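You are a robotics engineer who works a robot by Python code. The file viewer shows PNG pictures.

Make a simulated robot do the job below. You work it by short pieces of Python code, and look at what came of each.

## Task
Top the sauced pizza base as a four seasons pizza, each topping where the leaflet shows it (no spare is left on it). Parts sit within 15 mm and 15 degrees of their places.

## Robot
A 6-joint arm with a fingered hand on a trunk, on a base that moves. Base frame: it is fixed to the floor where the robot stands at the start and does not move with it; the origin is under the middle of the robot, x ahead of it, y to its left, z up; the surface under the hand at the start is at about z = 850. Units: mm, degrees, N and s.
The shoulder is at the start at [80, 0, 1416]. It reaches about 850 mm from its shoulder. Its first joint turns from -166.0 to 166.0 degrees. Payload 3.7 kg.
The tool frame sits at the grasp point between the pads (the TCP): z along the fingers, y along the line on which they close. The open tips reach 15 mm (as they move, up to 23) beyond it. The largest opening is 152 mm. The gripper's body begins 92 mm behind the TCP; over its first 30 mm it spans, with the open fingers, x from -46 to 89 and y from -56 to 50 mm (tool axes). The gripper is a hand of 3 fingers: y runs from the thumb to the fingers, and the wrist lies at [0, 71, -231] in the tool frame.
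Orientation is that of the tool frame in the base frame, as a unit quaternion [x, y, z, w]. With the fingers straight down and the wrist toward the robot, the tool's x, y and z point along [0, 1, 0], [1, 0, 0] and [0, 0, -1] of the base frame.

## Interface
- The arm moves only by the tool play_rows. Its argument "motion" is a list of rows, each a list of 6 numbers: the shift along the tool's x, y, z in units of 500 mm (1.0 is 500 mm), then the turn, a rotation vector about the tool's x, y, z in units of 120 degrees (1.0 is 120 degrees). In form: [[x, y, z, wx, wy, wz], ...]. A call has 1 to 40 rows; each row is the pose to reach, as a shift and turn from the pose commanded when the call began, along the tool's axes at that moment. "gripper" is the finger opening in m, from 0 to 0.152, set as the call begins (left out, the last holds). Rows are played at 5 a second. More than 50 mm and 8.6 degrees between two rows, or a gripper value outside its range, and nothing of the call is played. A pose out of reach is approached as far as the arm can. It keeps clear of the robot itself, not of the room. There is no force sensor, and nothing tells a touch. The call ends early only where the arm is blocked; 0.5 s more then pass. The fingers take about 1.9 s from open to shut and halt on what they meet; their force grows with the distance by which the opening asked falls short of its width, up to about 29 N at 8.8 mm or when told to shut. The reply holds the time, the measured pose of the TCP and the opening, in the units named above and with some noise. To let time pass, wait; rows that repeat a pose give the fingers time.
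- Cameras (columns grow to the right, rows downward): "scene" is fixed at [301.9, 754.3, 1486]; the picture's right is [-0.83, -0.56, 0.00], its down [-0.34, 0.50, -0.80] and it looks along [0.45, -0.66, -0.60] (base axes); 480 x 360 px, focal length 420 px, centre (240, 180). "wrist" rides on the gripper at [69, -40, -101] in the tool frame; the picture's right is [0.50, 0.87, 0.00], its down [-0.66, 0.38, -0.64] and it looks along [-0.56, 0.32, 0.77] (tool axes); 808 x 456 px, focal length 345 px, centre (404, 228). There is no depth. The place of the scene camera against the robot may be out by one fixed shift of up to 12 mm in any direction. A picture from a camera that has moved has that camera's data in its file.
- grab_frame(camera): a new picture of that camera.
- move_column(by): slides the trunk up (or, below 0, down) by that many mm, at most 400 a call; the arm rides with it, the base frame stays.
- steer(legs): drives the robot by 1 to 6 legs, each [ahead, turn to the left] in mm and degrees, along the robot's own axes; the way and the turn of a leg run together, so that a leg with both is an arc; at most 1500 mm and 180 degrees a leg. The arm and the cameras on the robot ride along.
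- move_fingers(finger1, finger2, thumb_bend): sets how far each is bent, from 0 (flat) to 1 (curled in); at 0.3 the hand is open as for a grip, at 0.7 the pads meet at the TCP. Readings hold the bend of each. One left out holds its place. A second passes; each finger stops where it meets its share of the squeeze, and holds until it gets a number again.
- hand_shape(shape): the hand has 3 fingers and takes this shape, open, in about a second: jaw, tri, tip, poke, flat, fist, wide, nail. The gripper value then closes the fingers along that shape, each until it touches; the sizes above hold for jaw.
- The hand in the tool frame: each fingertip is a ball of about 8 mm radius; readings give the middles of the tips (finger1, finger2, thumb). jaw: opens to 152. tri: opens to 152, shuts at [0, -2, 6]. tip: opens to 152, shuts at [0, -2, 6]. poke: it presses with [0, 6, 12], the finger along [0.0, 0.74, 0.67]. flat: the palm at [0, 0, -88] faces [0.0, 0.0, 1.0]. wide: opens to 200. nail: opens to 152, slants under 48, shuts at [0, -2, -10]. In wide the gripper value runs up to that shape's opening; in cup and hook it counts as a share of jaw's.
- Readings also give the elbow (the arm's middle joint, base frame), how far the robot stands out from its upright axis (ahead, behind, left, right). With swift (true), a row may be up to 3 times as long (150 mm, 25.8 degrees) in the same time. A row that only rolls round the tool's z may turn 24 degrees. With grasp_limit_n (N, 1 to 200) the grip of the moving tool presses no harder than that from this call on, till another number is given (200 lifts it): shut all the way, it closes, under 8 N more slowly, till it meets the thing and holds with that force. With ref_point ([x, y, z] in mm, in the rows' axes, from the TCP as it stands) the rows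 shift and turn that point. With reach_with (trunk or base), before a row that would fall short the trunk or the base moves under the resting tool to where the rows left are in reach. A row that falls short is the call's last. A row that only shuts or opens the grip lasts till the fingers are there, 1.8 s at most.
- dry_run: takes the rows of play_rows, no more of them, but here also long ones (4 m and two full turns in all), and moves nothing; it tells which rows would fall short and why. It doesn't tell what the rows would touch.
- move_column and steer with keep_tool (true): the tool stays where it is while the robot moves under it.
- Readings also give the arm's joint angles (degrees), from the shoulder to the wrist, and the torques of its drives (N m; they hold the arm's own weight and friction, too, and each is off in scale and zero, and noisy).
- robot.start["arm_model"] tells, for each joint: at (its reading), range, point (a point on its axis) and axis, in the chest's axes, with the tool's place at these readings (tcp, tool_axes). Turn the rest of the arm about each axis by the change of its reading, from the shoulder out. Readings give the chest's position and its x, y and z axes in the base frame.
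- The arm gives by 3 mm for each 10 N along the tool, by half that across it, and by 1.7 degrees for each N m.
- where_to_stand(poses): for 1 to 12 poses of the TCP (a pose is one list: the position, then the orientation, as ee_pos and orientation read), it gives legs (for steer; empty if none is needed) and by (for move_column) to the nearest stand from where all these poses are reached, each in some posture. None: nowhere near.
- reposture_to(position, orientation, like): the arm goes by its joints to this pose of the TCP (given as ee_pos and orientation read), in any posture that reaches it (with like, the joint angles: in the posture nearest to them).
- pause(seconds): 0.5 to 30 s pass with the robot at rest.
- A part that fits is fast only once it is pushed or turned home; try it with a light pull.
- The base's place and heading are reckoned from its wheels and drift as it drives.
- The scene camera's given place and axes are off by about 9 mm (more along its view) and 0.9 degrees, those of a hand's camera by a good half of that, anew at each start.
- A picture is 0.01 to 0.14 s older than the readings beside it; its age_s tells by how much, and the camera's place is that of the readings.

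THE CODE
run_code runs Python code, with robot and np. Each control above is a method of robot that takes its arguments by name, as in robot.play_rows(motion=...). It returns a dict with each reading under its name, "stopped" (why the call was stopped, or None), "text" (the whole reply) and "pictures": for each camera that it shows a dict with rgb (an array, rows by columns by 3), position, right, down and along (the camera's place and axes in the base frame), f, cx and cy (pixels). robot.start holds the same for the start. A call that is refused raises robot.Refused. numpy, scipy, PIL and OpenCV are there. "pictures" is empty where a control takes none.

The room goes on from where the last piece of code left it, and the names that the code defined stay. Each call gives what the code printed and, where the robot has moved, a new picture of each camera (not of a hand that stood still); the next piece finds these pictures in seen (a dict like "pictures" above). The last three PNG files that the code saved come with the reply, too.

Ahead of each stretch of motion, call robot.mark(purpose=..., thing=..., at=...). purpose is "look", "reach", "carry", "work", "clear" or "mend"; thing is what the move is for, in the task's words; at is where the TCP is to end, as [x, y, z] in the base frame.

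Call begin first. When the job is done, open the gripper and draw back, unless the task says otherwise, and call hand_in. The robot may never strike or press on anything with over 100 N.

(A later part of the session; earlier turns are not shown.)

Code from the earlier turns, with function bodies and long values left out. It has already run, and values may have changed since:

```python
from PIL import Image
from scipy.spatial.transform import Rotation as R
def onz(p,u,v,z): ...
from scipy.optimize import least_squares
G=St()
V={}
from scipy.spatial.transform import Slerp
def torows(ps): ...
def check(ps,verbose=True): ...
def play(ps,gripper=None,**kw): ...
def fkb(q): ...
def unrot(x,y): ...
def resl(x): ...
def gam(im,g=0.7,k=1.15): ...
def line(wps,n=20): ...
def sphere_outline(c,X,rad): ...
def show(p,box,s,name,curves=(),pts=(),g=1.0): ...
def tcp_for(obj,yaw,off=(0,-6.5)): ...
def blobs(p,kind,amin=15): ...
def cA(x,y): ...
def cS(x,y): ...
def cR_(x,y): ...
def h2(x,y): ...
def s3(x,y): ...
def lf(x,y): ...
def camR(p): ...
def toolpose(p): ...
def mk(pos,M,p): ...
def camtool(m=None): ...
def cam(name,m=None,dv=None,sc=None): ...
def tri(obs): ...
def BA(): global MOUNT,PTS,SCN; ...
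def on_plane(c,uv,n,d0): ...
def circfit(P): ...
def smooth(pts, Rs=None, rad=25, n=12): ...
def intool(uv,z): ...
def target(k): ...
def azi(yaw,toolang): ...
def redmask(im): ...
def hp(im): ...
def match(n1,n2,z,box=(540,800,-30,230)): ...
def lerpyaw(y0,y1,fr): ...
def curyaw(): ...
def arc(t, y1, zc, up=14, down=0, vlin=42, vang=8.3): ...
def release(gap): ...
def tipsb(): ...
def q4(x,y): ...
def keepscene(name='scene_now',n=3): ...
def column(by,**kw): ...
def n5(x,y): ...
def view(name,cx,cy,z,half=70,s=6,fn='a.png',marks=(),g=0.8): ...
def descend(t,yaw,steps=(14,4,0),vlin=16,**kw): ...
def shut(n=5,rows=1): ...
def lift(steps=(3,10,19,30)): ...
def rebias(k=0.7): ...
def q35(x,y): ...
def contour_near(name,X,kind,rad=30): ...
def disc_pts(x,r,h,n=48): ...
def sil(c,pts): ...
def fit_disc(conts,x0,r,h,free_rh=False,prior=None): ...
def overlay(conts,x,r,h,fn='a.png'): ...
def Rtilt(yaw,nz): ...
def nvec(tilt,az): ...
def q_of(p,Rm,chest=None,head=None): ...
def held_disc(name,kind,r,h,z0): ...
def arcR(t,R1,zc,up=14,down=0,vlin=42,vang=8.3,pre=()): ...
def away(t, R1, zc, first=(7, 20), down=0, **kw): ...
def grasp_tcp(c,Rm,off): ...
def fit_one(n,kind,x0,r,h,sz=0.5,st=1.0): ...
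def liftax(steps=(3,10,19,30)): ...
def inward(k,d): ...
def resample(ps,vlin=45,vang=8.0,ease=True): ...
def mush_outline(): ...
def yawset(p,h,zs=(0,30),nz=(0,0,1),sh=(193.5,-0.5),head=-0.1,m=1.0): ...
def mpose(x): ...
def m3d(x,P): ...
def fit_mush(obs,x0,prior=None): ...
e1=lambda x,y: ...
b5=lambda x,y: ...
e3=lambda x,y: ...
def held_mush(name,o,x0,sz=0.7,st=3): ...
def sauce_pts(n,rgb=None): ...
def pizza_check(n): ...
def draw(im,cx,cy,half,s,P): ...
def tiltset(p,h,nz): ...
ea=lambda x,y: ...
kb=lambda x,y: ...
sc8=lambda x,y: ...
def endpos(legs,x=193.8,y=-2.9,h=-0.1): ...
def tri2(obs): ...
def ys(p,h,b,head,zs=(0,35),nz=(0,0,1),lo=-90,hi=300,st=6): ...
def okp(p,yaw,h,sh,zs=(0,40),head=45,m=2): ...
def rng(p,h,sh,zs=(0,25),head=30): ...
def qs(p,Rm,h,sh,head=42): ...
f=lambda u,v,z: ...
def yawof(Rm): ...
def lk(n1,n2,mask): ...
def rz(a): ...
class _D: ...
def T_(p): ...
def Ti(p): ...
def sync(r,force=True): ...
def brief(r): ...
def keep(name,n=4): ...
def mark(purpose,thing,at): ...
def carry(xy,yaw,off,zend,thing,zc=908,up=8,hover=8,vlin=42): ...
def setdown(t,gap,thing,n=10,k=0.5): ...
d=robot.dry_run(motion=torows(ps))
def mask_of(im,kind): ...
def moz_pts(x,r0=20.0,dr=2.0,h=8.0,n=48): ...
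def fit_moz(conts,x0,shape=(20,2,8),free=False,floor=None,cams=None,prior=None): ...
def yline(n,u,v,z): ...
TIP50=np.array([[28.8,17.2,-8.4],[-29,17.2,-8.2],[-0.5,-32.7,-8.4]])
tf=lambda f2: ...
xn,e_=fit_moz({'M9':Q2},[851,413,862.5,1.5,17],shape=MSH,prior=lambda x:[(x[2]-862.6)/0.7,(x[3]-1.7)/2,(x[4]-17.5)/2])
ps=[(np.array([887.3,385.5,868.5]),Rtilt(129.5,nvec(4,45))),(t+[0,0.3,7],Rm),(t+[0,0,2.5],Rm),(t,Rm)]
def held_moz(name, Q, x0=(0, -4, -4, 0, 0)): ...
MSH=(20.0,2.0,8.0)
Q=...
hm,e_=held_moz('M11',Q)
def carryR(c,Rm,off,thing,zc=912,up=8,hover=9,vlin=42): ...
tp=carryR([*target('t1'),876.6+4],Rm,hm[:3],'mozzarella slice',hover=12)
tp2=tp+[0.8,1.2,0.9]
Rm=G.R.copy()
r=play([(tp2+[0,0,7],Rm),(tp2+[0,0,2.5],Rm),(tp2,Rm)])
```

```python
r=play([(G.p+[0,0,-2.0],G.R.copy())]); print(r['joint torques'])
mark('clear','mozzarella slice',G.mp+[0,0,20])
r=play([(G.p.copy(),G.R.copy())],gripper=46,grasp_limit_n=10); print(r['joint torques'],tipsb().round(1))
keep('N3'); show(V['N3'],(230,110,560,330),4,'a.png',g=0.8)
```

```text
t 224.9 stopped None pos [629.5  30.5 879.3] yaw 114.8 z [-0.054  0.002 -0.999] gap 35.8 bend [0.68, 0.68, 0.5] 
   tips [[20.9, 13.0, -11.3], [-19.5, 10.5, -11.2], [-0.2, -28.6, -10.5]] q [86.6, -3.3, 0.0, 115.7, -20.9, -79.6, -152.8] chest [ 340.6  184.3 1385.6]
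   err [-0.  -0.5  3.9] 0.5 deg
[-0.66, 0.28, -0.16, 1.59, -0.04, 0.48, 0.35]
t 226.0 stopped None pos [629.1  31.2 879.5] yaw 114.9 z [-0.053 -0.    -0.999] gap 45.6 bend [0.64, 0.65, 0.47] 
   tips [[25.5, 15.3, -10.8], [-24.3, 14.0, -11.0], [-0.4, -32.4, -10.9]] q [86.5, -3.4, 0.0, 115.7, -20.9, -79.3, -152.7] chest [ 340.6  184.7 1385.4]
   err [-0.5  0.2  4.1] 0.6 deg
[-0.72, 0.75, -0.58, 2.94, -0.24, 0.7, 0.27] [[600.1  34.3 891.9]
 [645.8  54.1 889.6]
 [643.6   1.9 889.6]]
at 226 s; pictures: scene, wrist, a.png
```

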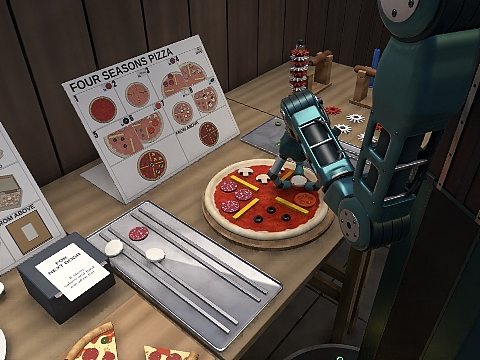

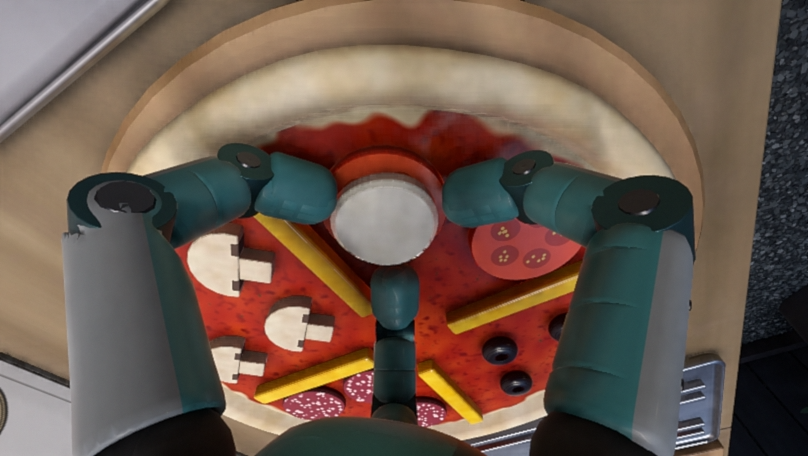

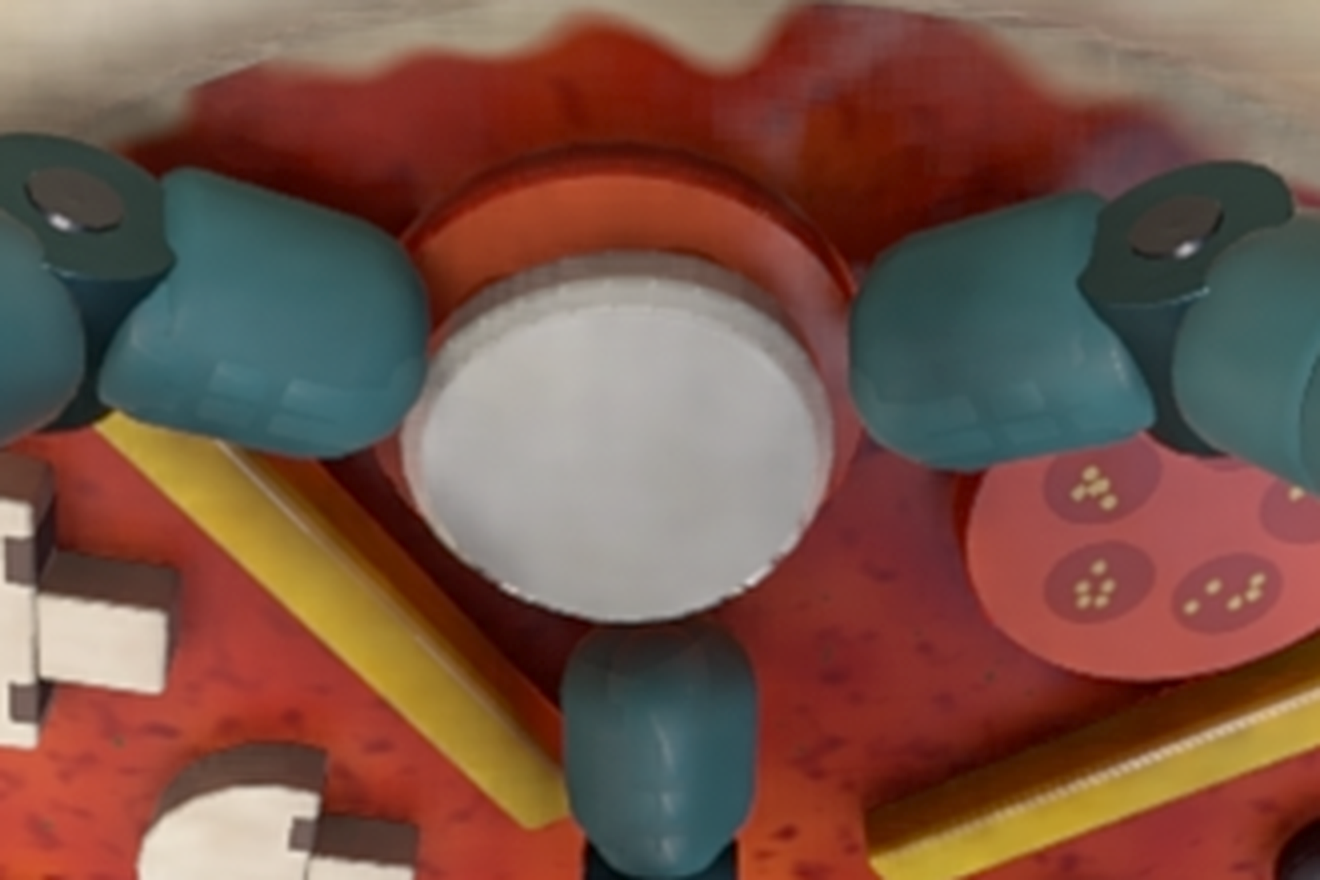

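```python
def knuck(t,Rm,r=70):
    # finger centre lines: tip, knuckle, root (tool frame)
    out=[]
    for a in (60,-60,180):
        u=np.array([np.sin(np.radians(a)),np.cos(np.radians(a)),0])
        P=np.array([u*33+[0,0,-9],u*52+[0,0,-15],u*r+[0,0,-45],u*38+[0,0,-100]])
        S=np.vstack([np.linspace(P[i],P[i+1],15) for i in range(3)]); out.append(t+S@Rm.T)
    return out
def boxdist(P):
    a=np.radians(-5.7); ex=np.array([np.cos(a),np.sin(a)]); ey=np.array([-np.sin(a),np.cos(a)]); d=P[:,:2]-[897,458]
    u=d@ex; v=d@ey
    return np.sqrt(np.maximum(np.maximum(u,-107-u),0)**2+np.maximum(-v,0)**2+np.maximum(P[:,2]-920,0)**2)
for yw in (88,92,96,100):
    Rm=Rtilt(yw,nvec(10,84)); t=np.array([851,406,858.3])
    print(yw,[boxdist(k).min().round(1) for k in knuck(t,Rm)],(t+TIP50@Rm.T).round(1).tolist(),q_of(t,Rm),q_of(t+[0,0,40],Rm))
```

```text
88 [np.float64(17.9), np.float64(15.0), np.float64(87.2)] [[822.9, 425.4, 863.9], [880.7, 423.3, 863.0], [850.6, 375.2, 872.2]] None [22.0, 52.0, 25.0, -42.0, -105.0, -60.0]
92 [np.float64(22.3), np.float64(11.2), np.float64(87.0)] [[821.7, 423.4, 864.3], [879.5, 425.3, 862.7], [852.8, 375.3, 872.2]] None [22.0, 50.0, 31.0, -44.0, -105.0, -65.0]
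96 [np.float64(26.8), np.float64(7.4), np.float64(86.6)] [[820.7, 421.4, 864.7], [878.2, 427.2, 862.4], [855.1, 375.5, 872.1]] None [22.0, 47.0, 35.0, -45.0, -105.0, -70.0]
100 [np.float64(30.8), np.float64(3.5), np.float64(86.0)] [[819.8, 419.3, 865.1], [876.7, 429.0, 862.1], [857.4, 375.8, 872.0]] None [22.0, 46.0, 39.0, -46.0, -104.0, -74.0]
at 226 s; pictures: none, as the robot has not moved
```

```python
Rg=Rtilt(87,nvec(9,84)); tg=np.array([851,405.5,858.3])
ch=G.chest-[0,0,22]; print(q_of(tg,Rg,ch),q_of(tg+[0,0,38],Rg,ch),q_of(tg+[0,0,60],Rg),[boxdist(k).min().round(1) for k in knuck(tg,Rg)])
G.p=G.p+[0,0,0]
mark('clear','mozzarella slice',G.mp+[0,0,22]); r=lift((4,12,26))
keep('N4')
rebias(0.7)
mark('reach','mozzarella slice',tg)
ps=arcR(tg+[0,-3,60],Rg,930,up=0,down=0); assert check(ps)==0
d=robot.dry_run(motion=torows(ps)); assert 'every row' in d['text'], d['text']
r=play(ps,gripper=50)
r=column(-22)
keep('N5')
show(V['N4'],(230,110,560,330),4,'a.png',g=0.8)
show(V['N5'],(230,110,560,330),4,'b.png',g=0.8,curves=[sil(cam('N5'),moz_pts(xn,*MSH)[0])[0]])
```

```text
None [23.0, 48.0, 38.0, -43.0, -112.0, -65.0] [23.0, 48.0, 38.0, -43.0, -112.0, -65.0] [np.float64(18.1), np.float64(17.5), np.float64(88.0)]
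t 227.2 stopped None pos [629.6  32.2 902. ] yaw 115.0 z [-0.059  0.005 -0.998] gap 46.8 bend [0.62, 0.63, 0.48] 
   tips [[27.2, 15.7, -9.2], [-26.1, 15.3, -10.3], [-0.1, -31.8, -9.4]] q [86.5, -2.4, 0.0, 119.9, -20.5, -84.5, -154.6] chest [ 341.4  184.9 1386.4]
   err [0.1 1.2 0.6] 0.1 deg
row 7 [779. 283. 929.] BAD [  34.   21.    0.   93.  -50. -116. -102.]
row 8 [799. 316. 928.] BAD [  30.   26.    0.   84.  -50. -117.  -95.]
row 9 [819. 349. 926.] BAD [  27.   32.    0.   72.  -49. -117.  -87.]
row 10 [838. 381. 923.] BAD [  25.   40.    0.   56.  -46. -115.  -76.]
Traceback (most recent call last):
  File "code155", line 8, in <module>
    ps=arcR(tg+[0,-3,60],Rg,930,up=0,down=0); assert check(ps)==0
                                                     ^^^^^^^^^^^^
AssertionError
at 227 s; pictures: scene, wrist
```

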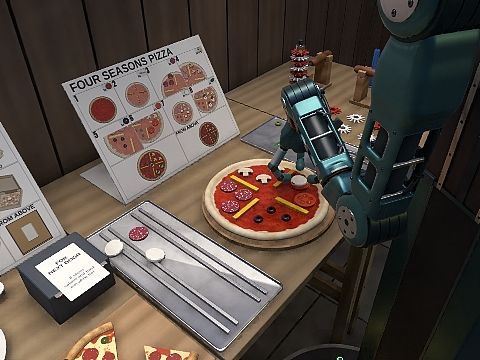

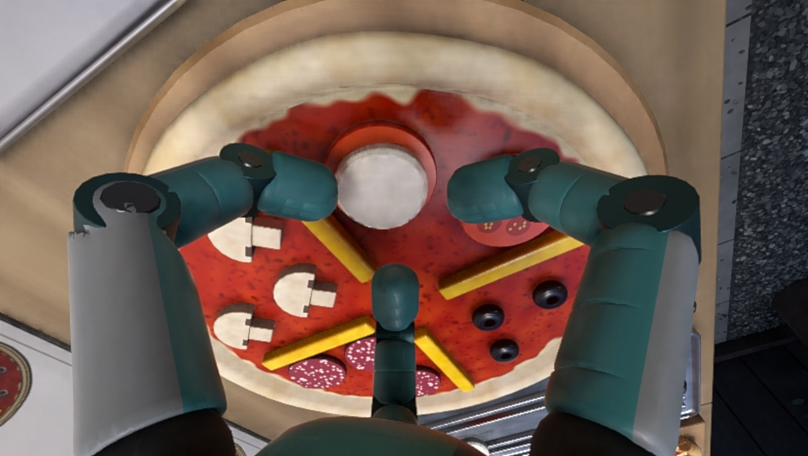

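```python
def arcL(t,R1,zc,pw=2.5,up=0,down=0,vlin=42,vang=8.3,early=False):
    # like arcR, but the turn comes late (or early) on the way
    p0=G.p.copy(); t=np.array(t,float); out=[(p0,G.R.copy())]
    a=p0+[0,0,up]; b=t+[0,0,down]
    if up:
        for s in np.linspace(0,1,6)[1:]: out.append((p0+(a-p0)*s,G.R.copy()))
    Rs=Slerp([0,1],R.from_matrix([G.R,R1]))
    c1=np.r_[a[:2]+(b-a)[:2]*0.08,max(zc+(zc-a[2])*0.3,a[2])]; c2=np.r_[b[:2]-(b-a)[:2]*0.12,max(zc+(zc-b[2])*0.3,b[2])]
    for s in np.linspace(0,1,41)[1:]:
        q=(1-s)**3*a+3*(1-s)**2*s*c1+3*(1-s)*s*s*c2+s**3*b
        w=np.clip(np.linalg.norm((q-a)[:2])/max(np.linalg.norm((b-a)[:2]),1e-6),0,1)
        out.append((q,Rs(1-(1-w)**pw if early else w**pw).as_matrix()))
    if down:
        for s in np.linspace(0,1,6)[1:]: out.append((b+(t-b)*s,R1))
    return resample(out,vlin,vang)
Rg=Rtilt(88,nvec(9,84))
ps=arcL(tg+[0,-2,55],Rg,916,pw=2.5); print([q_of(*p)[4] for p in ps]); assert check(ps)==0
print(min(boxdist(k).min() for p in ps for k in knuck(*p)))
d=robot.dry_run(motion=torows(ps)); assert 'every row' in d['text'], d['text']
mark('reach','mozzarella slice',tg)
r=play(ps,gripper=50)
keep('N5')
show(V['N5'],(230,110,560,330),4,'b.png',g=0.8,curves=[sil(cam('N5'),moz_pts(xn,*MSH)[0])[0]])
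```

```text
[-88.0, -92.0, -96.0, -100.0, -103.0, -107.0, -109.0, -112.0, -113.0, -113.0, -112.0, -111.0]
27.318306245518972
t 230.1 stopped None pos [850.6 404.4 914.6] yaw 88.3 z [-0.016 -0.158 -0.987] gap 49.2 bend [0.61, 0.61, 0.48] 
   tips [[28.7, 16.0, -8.9], [-29.1, 17.0, -9.5], [0.3, -33.5, -8.6]] q [22.6, 48.1, 0.0, 37.6, -43.4, -110.3, -65.6] chest [ 341.4  184.9 1386.4]
   err [-0.4  0.9  1.3] 0.3 deg
at 230 s; pictures: scene, wrist, b.png
```

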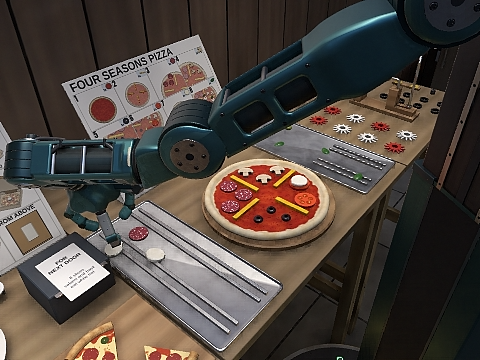

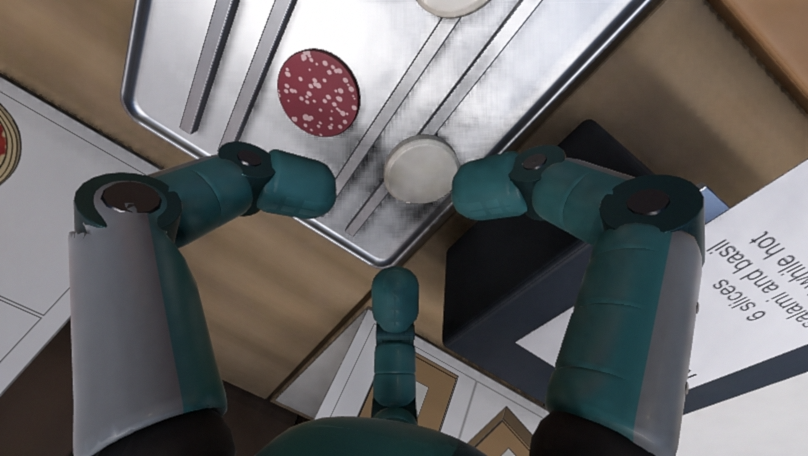

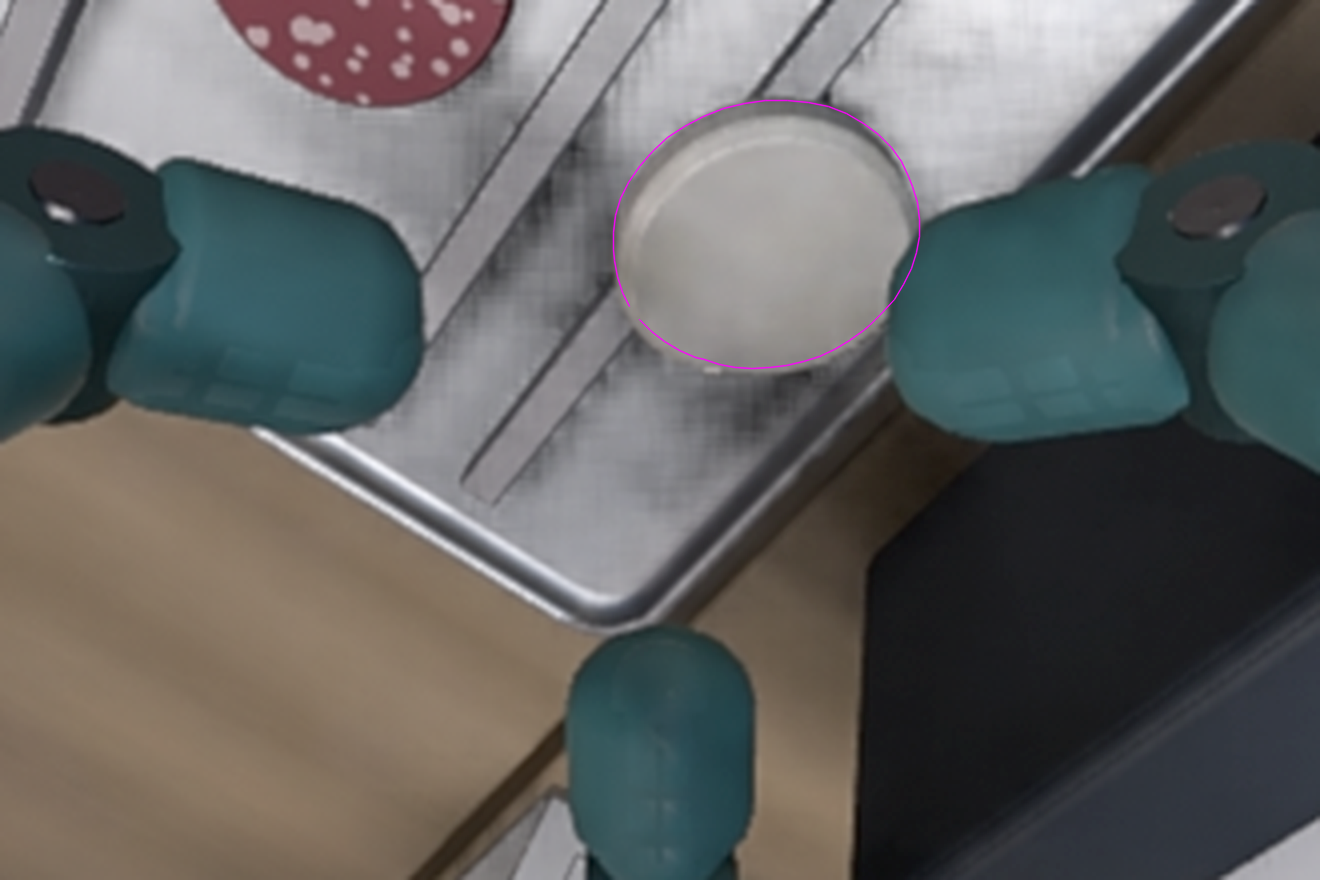

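```python
c_=cam('N5')
print('corners',onz(c_,230+872/4,110+562/4,850).round(1),onz(c_,588,119,850).round(1),onz(c_,443,342,920).round(1))
a_=gam(V['N5']['rgb'][150:260,660:770],0.6,1.0); b_=gam(V['M11']['rgb'][310:420,650:760],0.6,1.0)
Image.fromarray(np.hstack([a_,b_])).resize((1540,770),Image.LANCZOS).save('a.png')
cs=cam('scene_now')
for z in (905,912,920): print(z,onz(cs,326/3,786/3,z).round(1),onz(c_,707,186,z).round(1))
Q=np.array([(615,240),(630,185),(680,130),(740,100),(800,98),(860,118),(905,170),(918,215),(870,335),(820,365),(750,376),(690,362),(640,320),(620,280)])/4+[230,110]
xn2,e_=fit_moz({'N5':Q},[851,411,862.5,1.5,17],shape=MSH,prior=lambda x:[(x[2]-862.6)/0.7,(x[3]-1.7)/2,(x[4]-17)/2]); print(xn2.round(1),e_)
```

```text
corners [896.  456.3 850. ] [790.  467.7 850. ] [897.4 456.8 920. ]
905 [797.1 464.1 905. ] [782.5 493.4 905. ]
912 [791.1 467.7 912. ] [782.2 487.2 912. ]
920 [784.3 471.8 920. ] [781.8 480.2 920. ]
[851.2 411.8 862.6  -2.2  14.2] 0.6412618492723247
at 230 s; pictures: a.png
```

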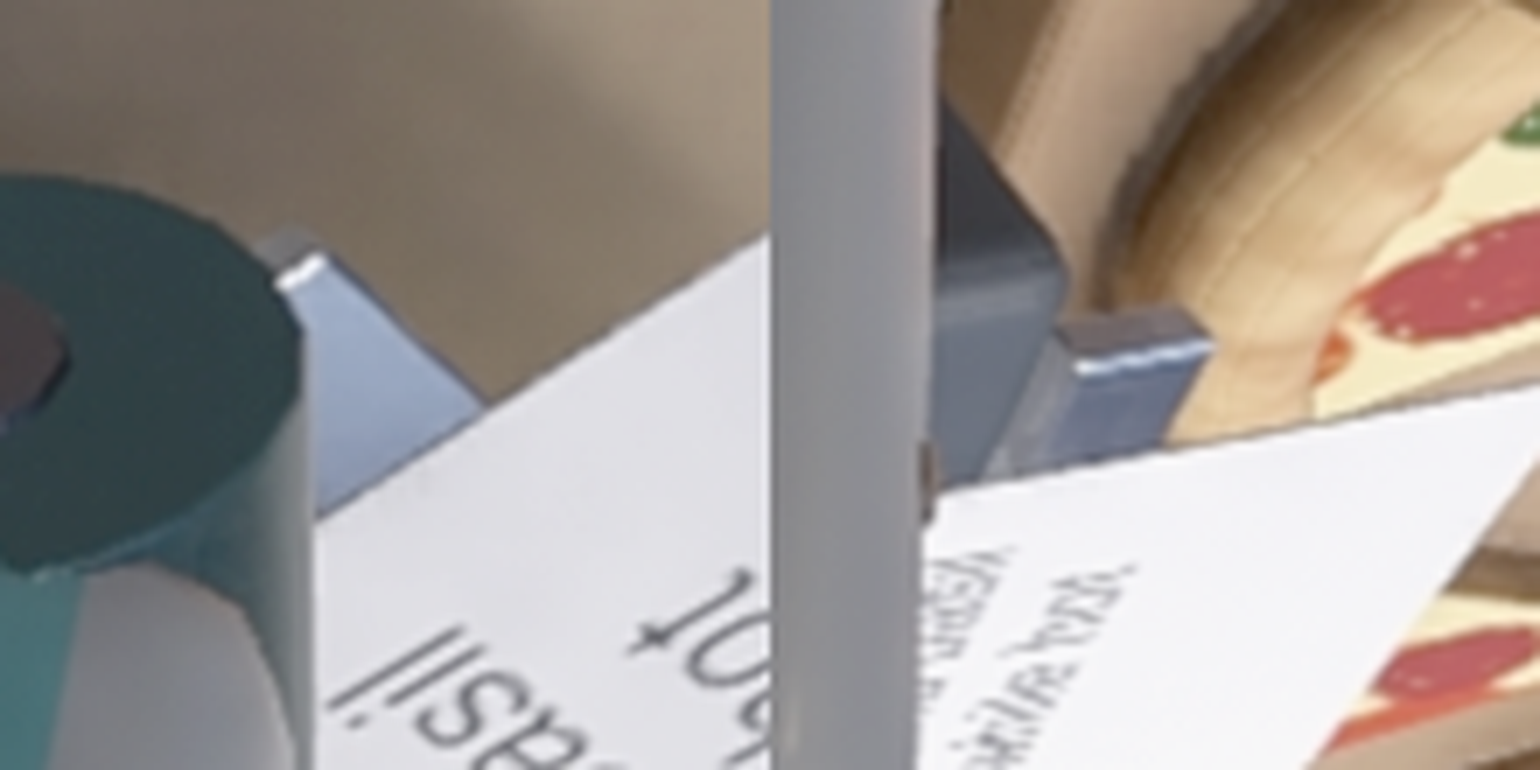

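```python
rebias(0.6)
mark('reach','mozzarella slice',tg)
r=column(-35)
tg=np.array([851,405.8,858.0])
ps=[(tg+[0,0,11],Rg),(tg+[0,0,4],Rg),(tg,Rg)]; print([q_of(*p) for p in ps]); assert check(ps)==0
d=robot.dry_run(motion=torows(ps)); assert 'every row' in d['text'], d['text']
r=play(ps); print(tipsb().round(1),r['joint torques'],[boxdist(k).min().round(1) for k in knuck(G.mp,G.mR)])
keep('N6')
show(V['N6'],(230,110,560,330),4,'b.png',g=0.8,curves=[sil(cam('N6'),moz_pts(xn,*MSH)[0])[0]])
```

```text
t 231.1 stopped None pos [851.6 406.4 879.5] yaw 88.0 z [-0.014 -0.156 -0.988] gap 49.2 bend [0.61, 0.61, 0.48] 
   tips [[28.7, 16.0, -8.9], [-29.1, 17.0, -9.5], [0.3, -33.5, -8.6]] q [22.6, 48.3, 0.0, 37.1, -43.1, -110.2, -65.0] chest [ 339.6  184.2 1352.4]
   err [0.9 2.4 0.4]
[[23.0, 50.0, 31.0, -42.0, -107.0, -62.0], [23.0, 52.0, 26.0, -41.0, -105.0, -60.0], [23.0, 53.0, 22.0, -41.0, -103.0, -58.0]]
t 232.2 stopped None pos [851.2 406.9 856.6] yaw 87.9 z [-0.014 -0.156 -0.988] gap 49.0 bend [0.61, 0.61, 0.48] 
   tips [[28.7, 16.0, -8.9], [-27.7, 16.3, -8.9], [0.3, -33.5, -8.6]] q [22.4, 52.9, 0.0, 22.2, -40.9, -102.6, -57.7] chest [ 339.6  184.  1352.4]
   err [ 0.2  1.1 -1.4] 0.2 deg
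[[823.3 425.1 863.1]
 [879.6 423.3 862.6]
 [849.9 375.2 870.3]] [-1.16, 12.78, -0.21, 3.04, -0.42, -0.2, 0.16] [np.float64(17.6), np.float64(15.3), np.float64(86.5)]
at 232 s; pictures: scene, wrist, b.png
```

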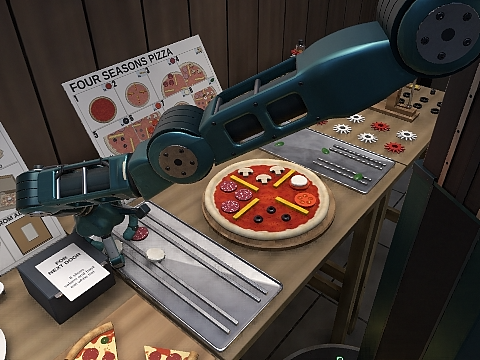

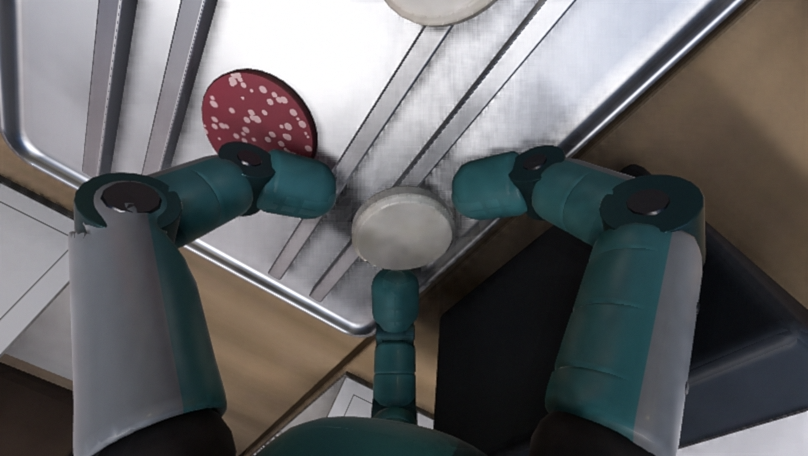

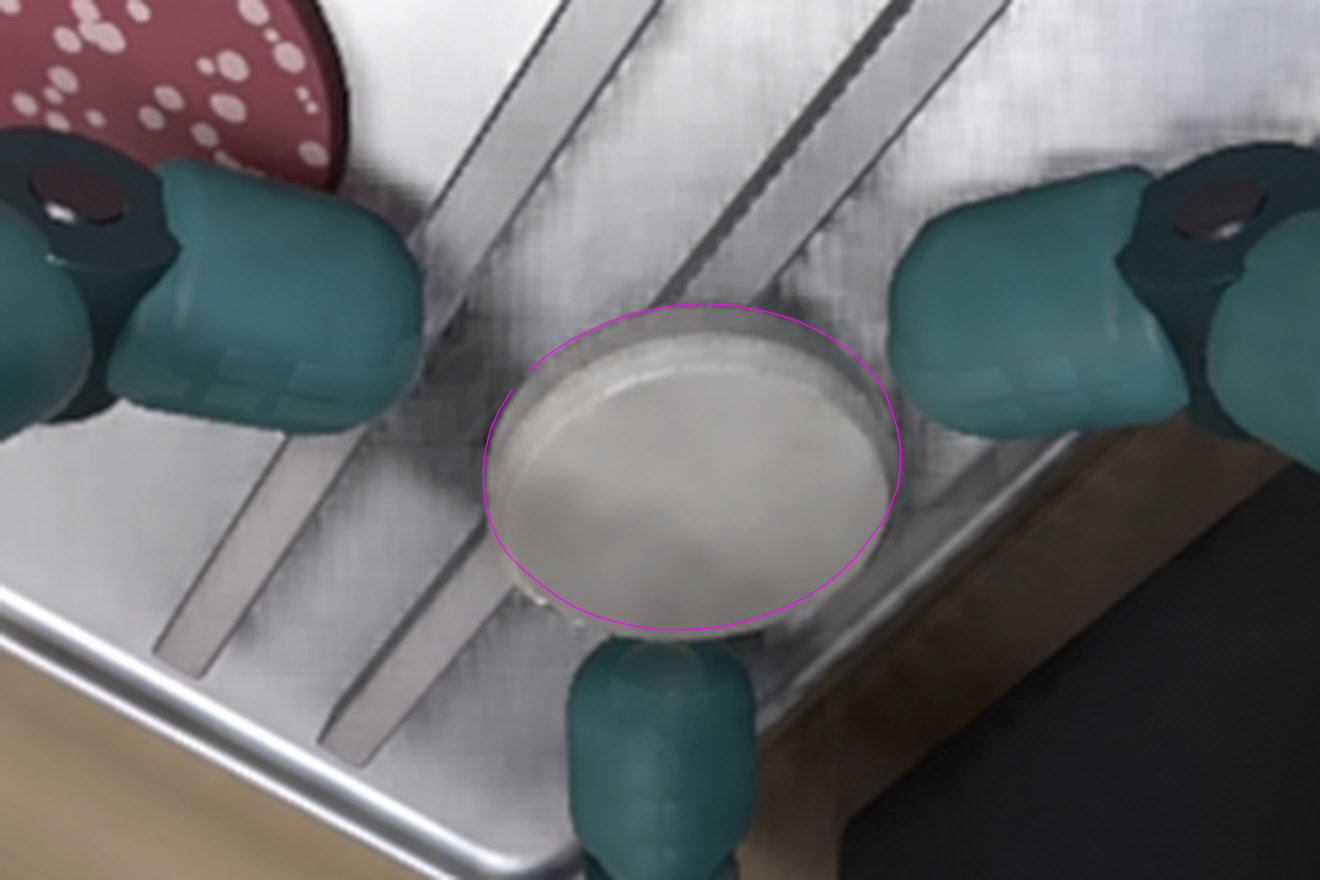

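```python
G.p=G.p+[0,0,0.7]
r=shut(5); print(tipsb().round(1))
keep('N7')
mark('carry','mozzarella slice',[*target('t2'),880])
r=lift((3,9,17,24))
keep('N8'); show(V['N7'],(230,110,560,330),4,'a.png',g=0.8); show(V['N8'],(230,110,560,330),4,'b.png',g=0.8)
```

```text
t 233.4 stopped None pos [850.9 407.  856.1] yaw 88.0 z [-0.016 -0.156 -0.988] gap 37.2 bend [0.65, 0.65, 0.53] 
   tips [[23.1, 12.9, -10.4], [-23.6, 13.2, -10.7], [-0.2, -25.7, -11.0]] q [22.4, 52.9, 0.0, 22.1, -41.0, -102.6, -57.7] chest [ 340.   184.4 1352.4]
   err [-0.1  1.2 -2.6] 0.0 deg
[[828.4 422.2 864.6]
 [875.1 420.8 864.4]
 [850.4 383.3 871. ]]
t 234.7 stopped None pos [850.5 407.1 879.2] yaw 88.0 z [-0.014 -0.156 -0.988] gap 36.0 bend [0.65, 0.65, 0.53] 
   tips [[23.1, 12.9, -10.4], [-23.6, 13.2, -10.7], [0.1, -25.1, -10.0]] q [22.4, 48.4, 0.0, 37.1, -43.1, -110.4, -65.0] chest [ 339.7  184.3 1352.4]
   err [-0.5  1.3 -3.5] 0.1 deg
at 235 s; pictures: scene, wrist, a.png, b.png
```

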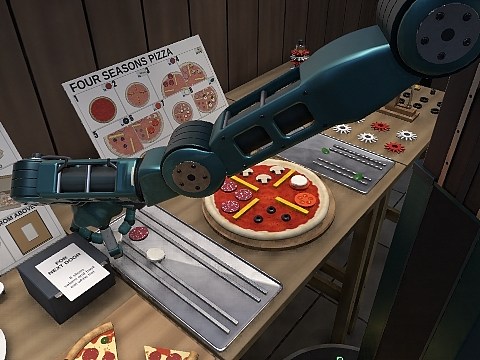

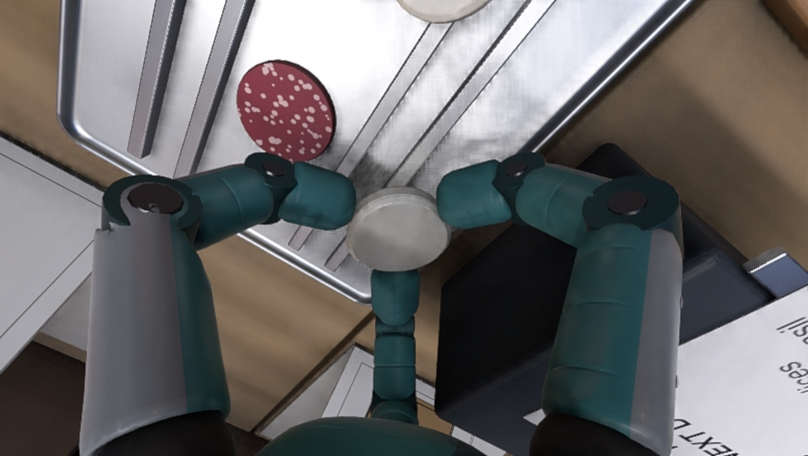

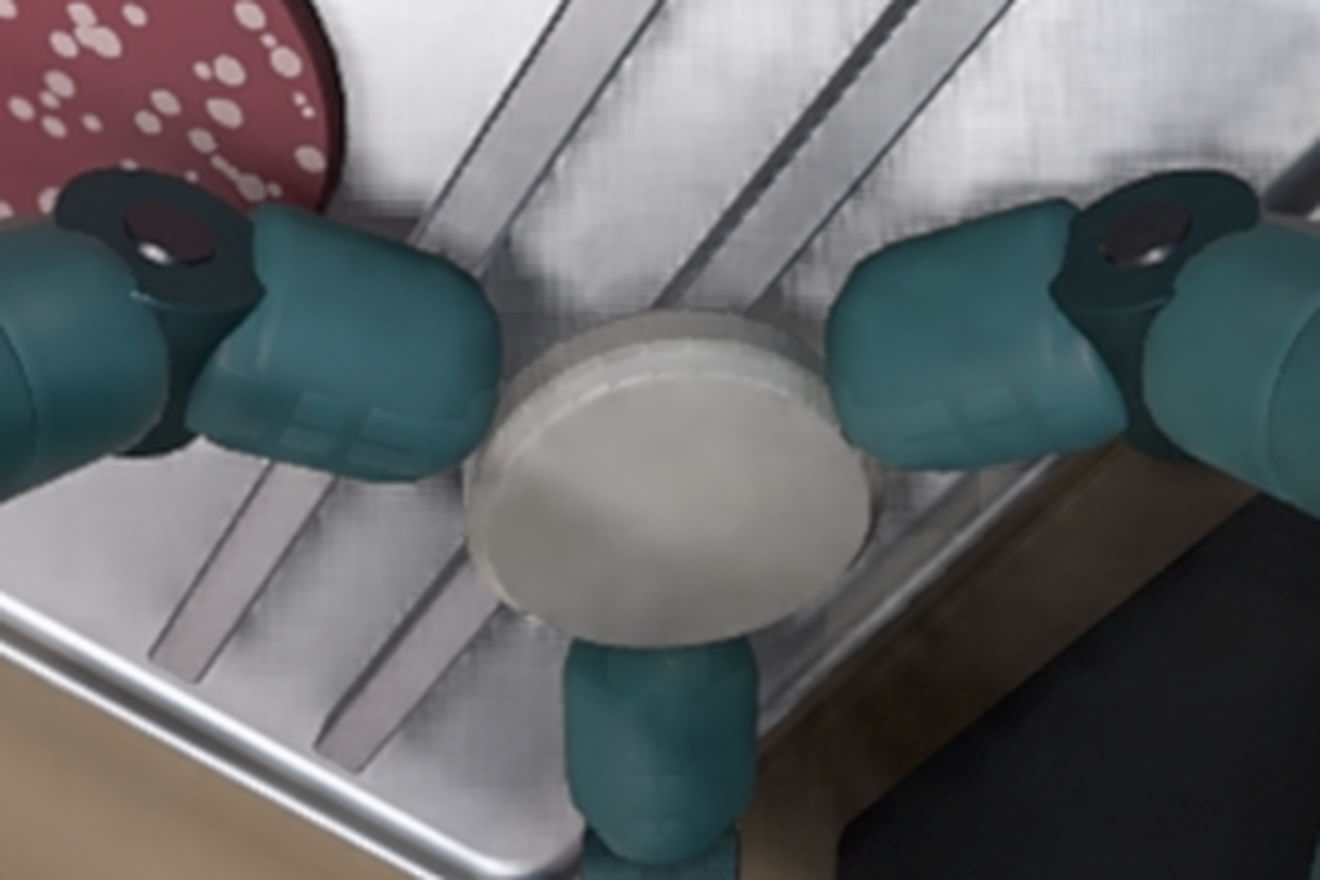

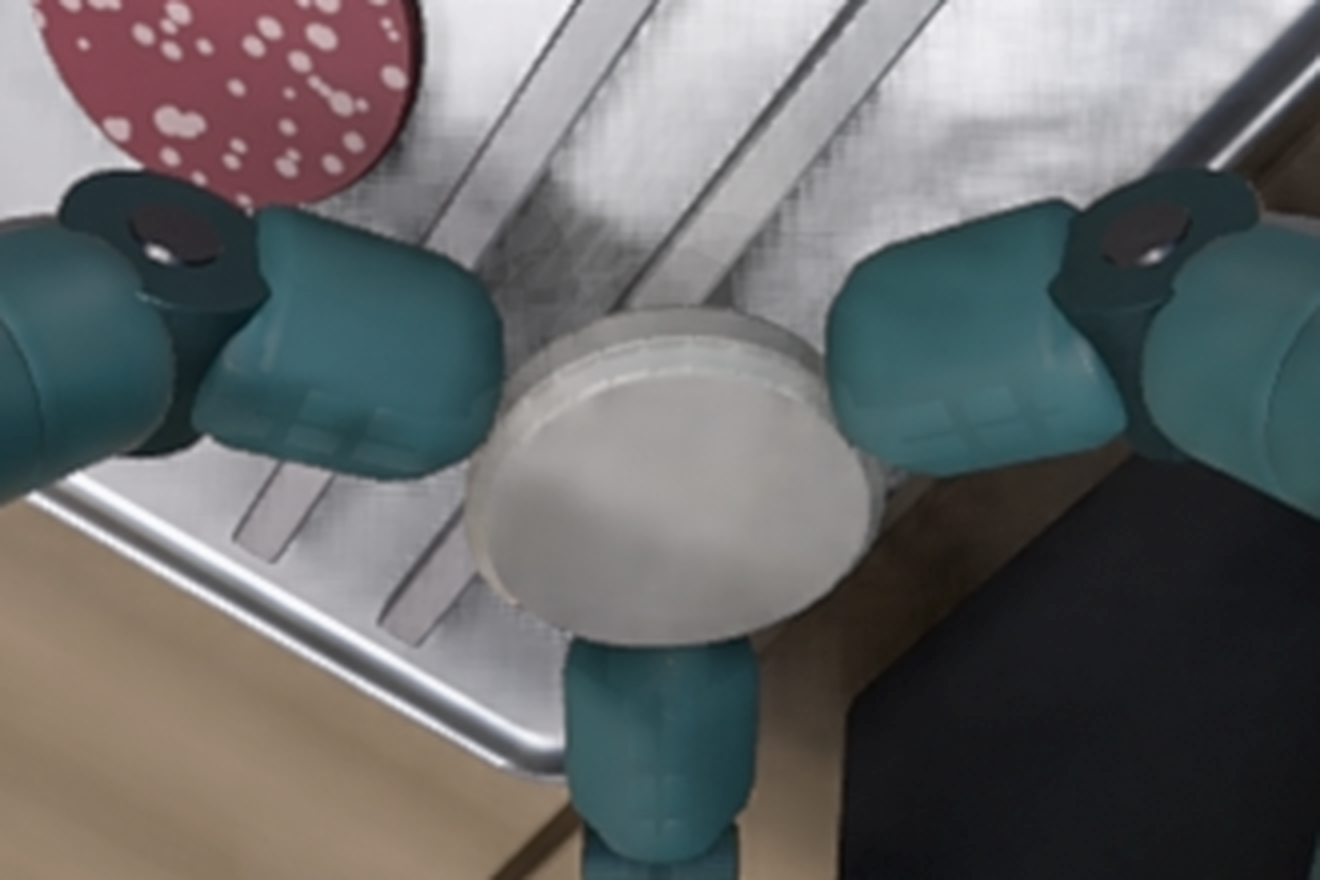

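```python
Q=np.array([(467,500),(478,445),(515,380),(570,333),(640,310),(710,307),(775,325),(820,360),(880,480),(878,530),(835,585),(770,625),(700,643),(630,644),(560,625),(500,585),(475,545)])/4+[230,110]
hm,e_=held_moz('N8',Q,x0=(0,2,-7,0,-7)); print(hm.round(1),e_)
nt=-np.array([np.tan(np.radians(hm[3])),np.tan(np.radians(hm[4])),1])
rebias(0.7)
r=column(38)
Rm=Rtilt(82,nvec(4,262)); print('disc normal',(Rm@nt).round(3))
tp=np.array([*target('t2')+[0.5,0.8],881.6])-Rm@hm[:3]; print(tp)
ps=arcL(tp+[0,0,12],Rm,915,pw=1.0,down=8); print([q_of(*p)[4] for p in ps],check(ps))
print(min(boxdist(k).min() for p in ps for k in knuck(*p)))
```

```text
[-0.7  2.4 -6.3 -2.7 -4.2] 1.0220611597481573
t 235.7 stopped None pos [851.3 406.4 917.5] yaw 88.0 z [-0.016 -0.156 -0.988] gap 36.0 bend [0.65, 0.66, 0.53] 
   tips [[23.1, 12.9, -10.4], [-23.6, 13.2, -10.7], [0.1, -25.1, -10.0]] q [22.5, 47.9, 0.0, 38.5, -43.3, -111.1, -65.8] chest [ 340.5  185.3 1388.4]
   err [ 0.7 -0.3 -0.8]
disc normal [-0.047  0.011  1.003]
[588.94909899  73.77453839 875.18119716]
row 0 [833. 384. 918.] BAD [  24.   40.    0.   56.  -45. -116.  -73.]
row 1 [807. 351. 918.] BAD [  27.   31.    0.   72.  -47. -120.  -80.]
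row 2 [781. 318. 918.] BAD [  30.   24.    0.   84.  -49. -121.  -86.]
row 3 [755. 285. 917.] BAD [  34.   18.    0.   95.  -49. -122.  -91.]
row 4 [729. 252. 917.] BAD [  38.   12.    0.  103.  -49. -121.  -96.]
row 5 [703. 219. 915.] BAD [  44.    7.    0.  110.  -48. -119. -100.]
row 6 [677. 186. 914.] BAD [  50.    2.    0.  116.  -46. -116. -104.]
[-116.0, -120.0, -121.0, -122.0, -121.0, -119.0, -116.0, -113.0, -108.0, -102.0, -99.0, -98.0] 7
48.862951672297505
at 236 s; pictures: scene, wrist
```

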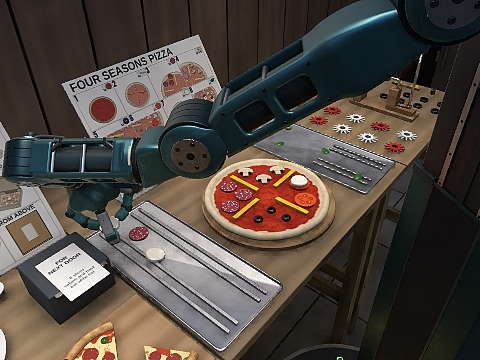

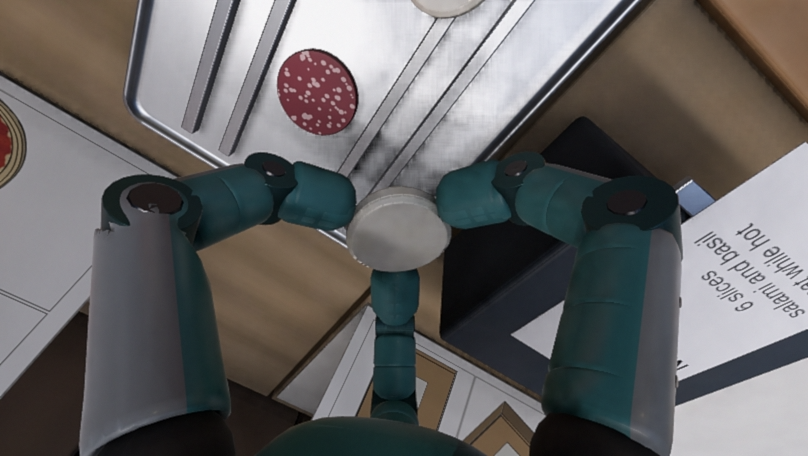

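```python
def arcB(t,R1,zc,up=0,down=0,vlin=42,vang=8.3,lim=-113,pre=()):
    # arc with the least extra yaw midway that keeps the wrist inside its range
    p0=G.p.copy(); t=np.array(t,float); a=p0+[0,0,up]; b=t+[0,0,down]
    Rs=Slerp([0,1],R.from_matrix([G.R,R1]))
    c1=np.r_[a[:2]+(b-a)[:2]*0.08,max(zc+(zc-a[2])*0.3,a[2])]; c2=np.r_[b[:2]-(b-a)[:2]*0.12,max(zc+(zc-b[2])*0.3,b[2])]
    for A in range(0,60,3):
        out=[(p0,G.R.copy())]
        if up:
            for s in np.linspace(0,1,6)[1:]: out.append((p0+(a-p0)*s,G.R.copy()))
        for s in np.linspace(0,1,41)[1:]:
            q=(1-s)**3*a+3*(1-s)**2*s*c1+3*(1-s)*s*s*c2+s**3*b
            w=np.clip(np.linalg.norm((q-a)[:2])/max(np.linalg.norm((b-a)[:2]),1e-6),0,1)
            out.append((q,R.from_euler('z',A*np.sin(np.pi*w**0.75),degrees=True).as_matrix()@Rs(w).as_matrix()))
        if down:
            for s in np.linspace(0,1,6)[1:]: out.append((b+(t-b)*s,R1))
        ps=resample(out,vlin,vang); qq=[q_of(*p) for p in ps]
        if all(x is not None and x[4]>=lim for x in qq) and check(ps,False)==0: print('bump',A,'rows',len(ps)); return ps
    raise RuntimeError('no path')
def go(ps,**kw):
    assert check(ps)==0
    d=robot.dry_run(motion=torows(ps)); assert 'every row' in d['text'], d['text']
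    return play(ps,**kw)
ps=arcB(tp+[0,0,12],Rm,915,down=8); print(min(boxdist(k).min() for p in ps for k in knuck(*p)))
mark('carry','mozzarella slice',tp)
r=go(ps)
keep('O1'); pizza_check('O1')
view('O1',610,60,877,half=70,s=6,fn='a.png',marks=[(*target('t1'),24.5),(*target('t2'),24.5)]);
```

```text
bump 18 rows 13
37.43944772108715
t 238.8 stopped None pos [589.2  72.4 887.1] yaw 82.0 z [ 0.012  0.071 -0.997] gap 35.9 bend [0.66, 0.66, 0.53] 
   tips [[23.1, 12.9, -10.4], [-23.6, 13.2, -10.7], [0.1, -25.1, -10.0]] q [82.5, -8.0, 0.0, 122.4, -33.0, -97.5, -122.0] chest [ 340.1  185.2 1388.3]
   err [ 0.2 -1.3 -0.1] 0.2 deg
pizza [674.7 101.2] 236
at 239 s; pictures: scene, wrist, a.png
```

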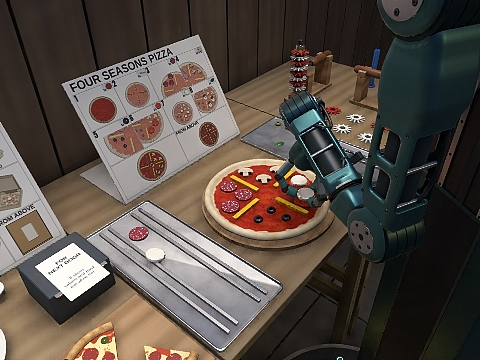

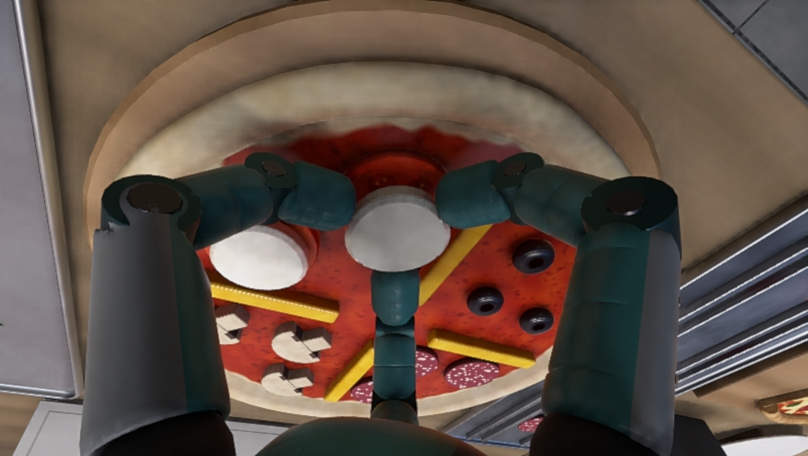

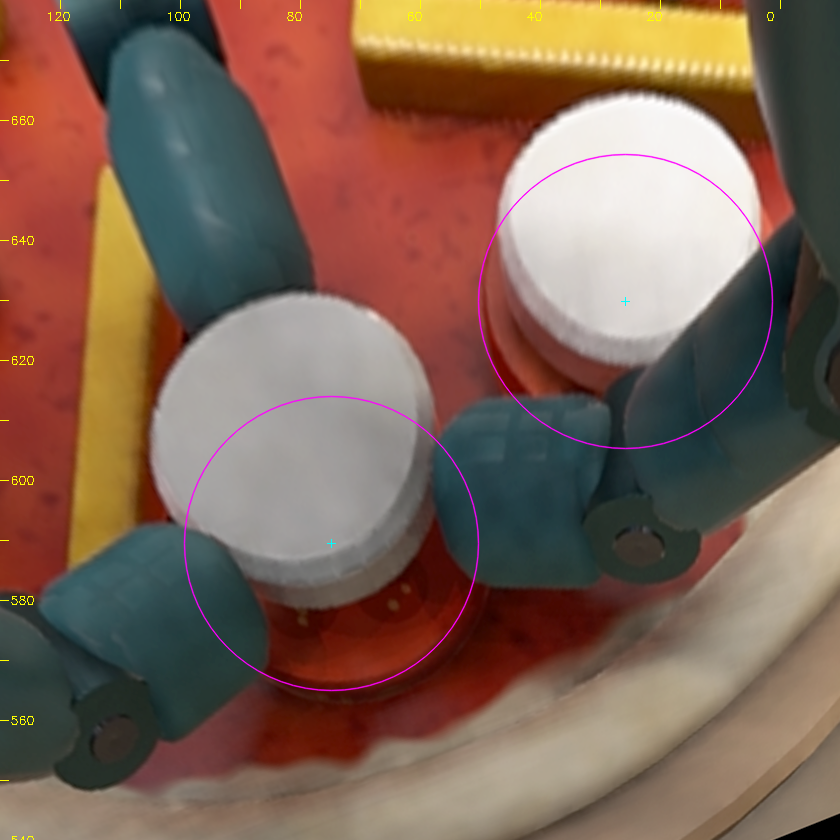

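```python
rebias(0.5); Rm=G.R.copy(); tp2=tp+[0.5,-1.6,1.2]
r=play([(tp2+[0,0,5],Rm),(tp2+[0,0,1.5],Rm),(tp2,Rm)]); print(r['joint torques'],tipsb().round(1))
keep('O2'); show(V['O2'],(230,110,560,330),4,'a.png',g=0.8)
```

```text
t 239.9 stopped None pos [589.8  71.2 878.9] yaw 82.0 z [ 0.012  0.067 -0.998] gap 36.8 bend [0.66, 0.66, 0.53] 
   tips [[23.1, 12.9, -10.4], [-23.6, 13.2, -10.7], [-0.8, -23.3, -11.8]] q [82.5, -8.2, 0.0, 120.8, -33.1, -95.7, -120.9] chest [ 340.5  185.6 1388.2]
   err [ 0.3 -1.   2.5] 0.2 deg
[-1.33, 0.02, -0.41, 2.57, -0.16, 0.35, 0.31] [[568.6  86.4 890.1]
 [614.9  80.2 890.5]
 [587.2  47.2 889.1]]
at 240 s; pictures: scene, wrist, a.png
```

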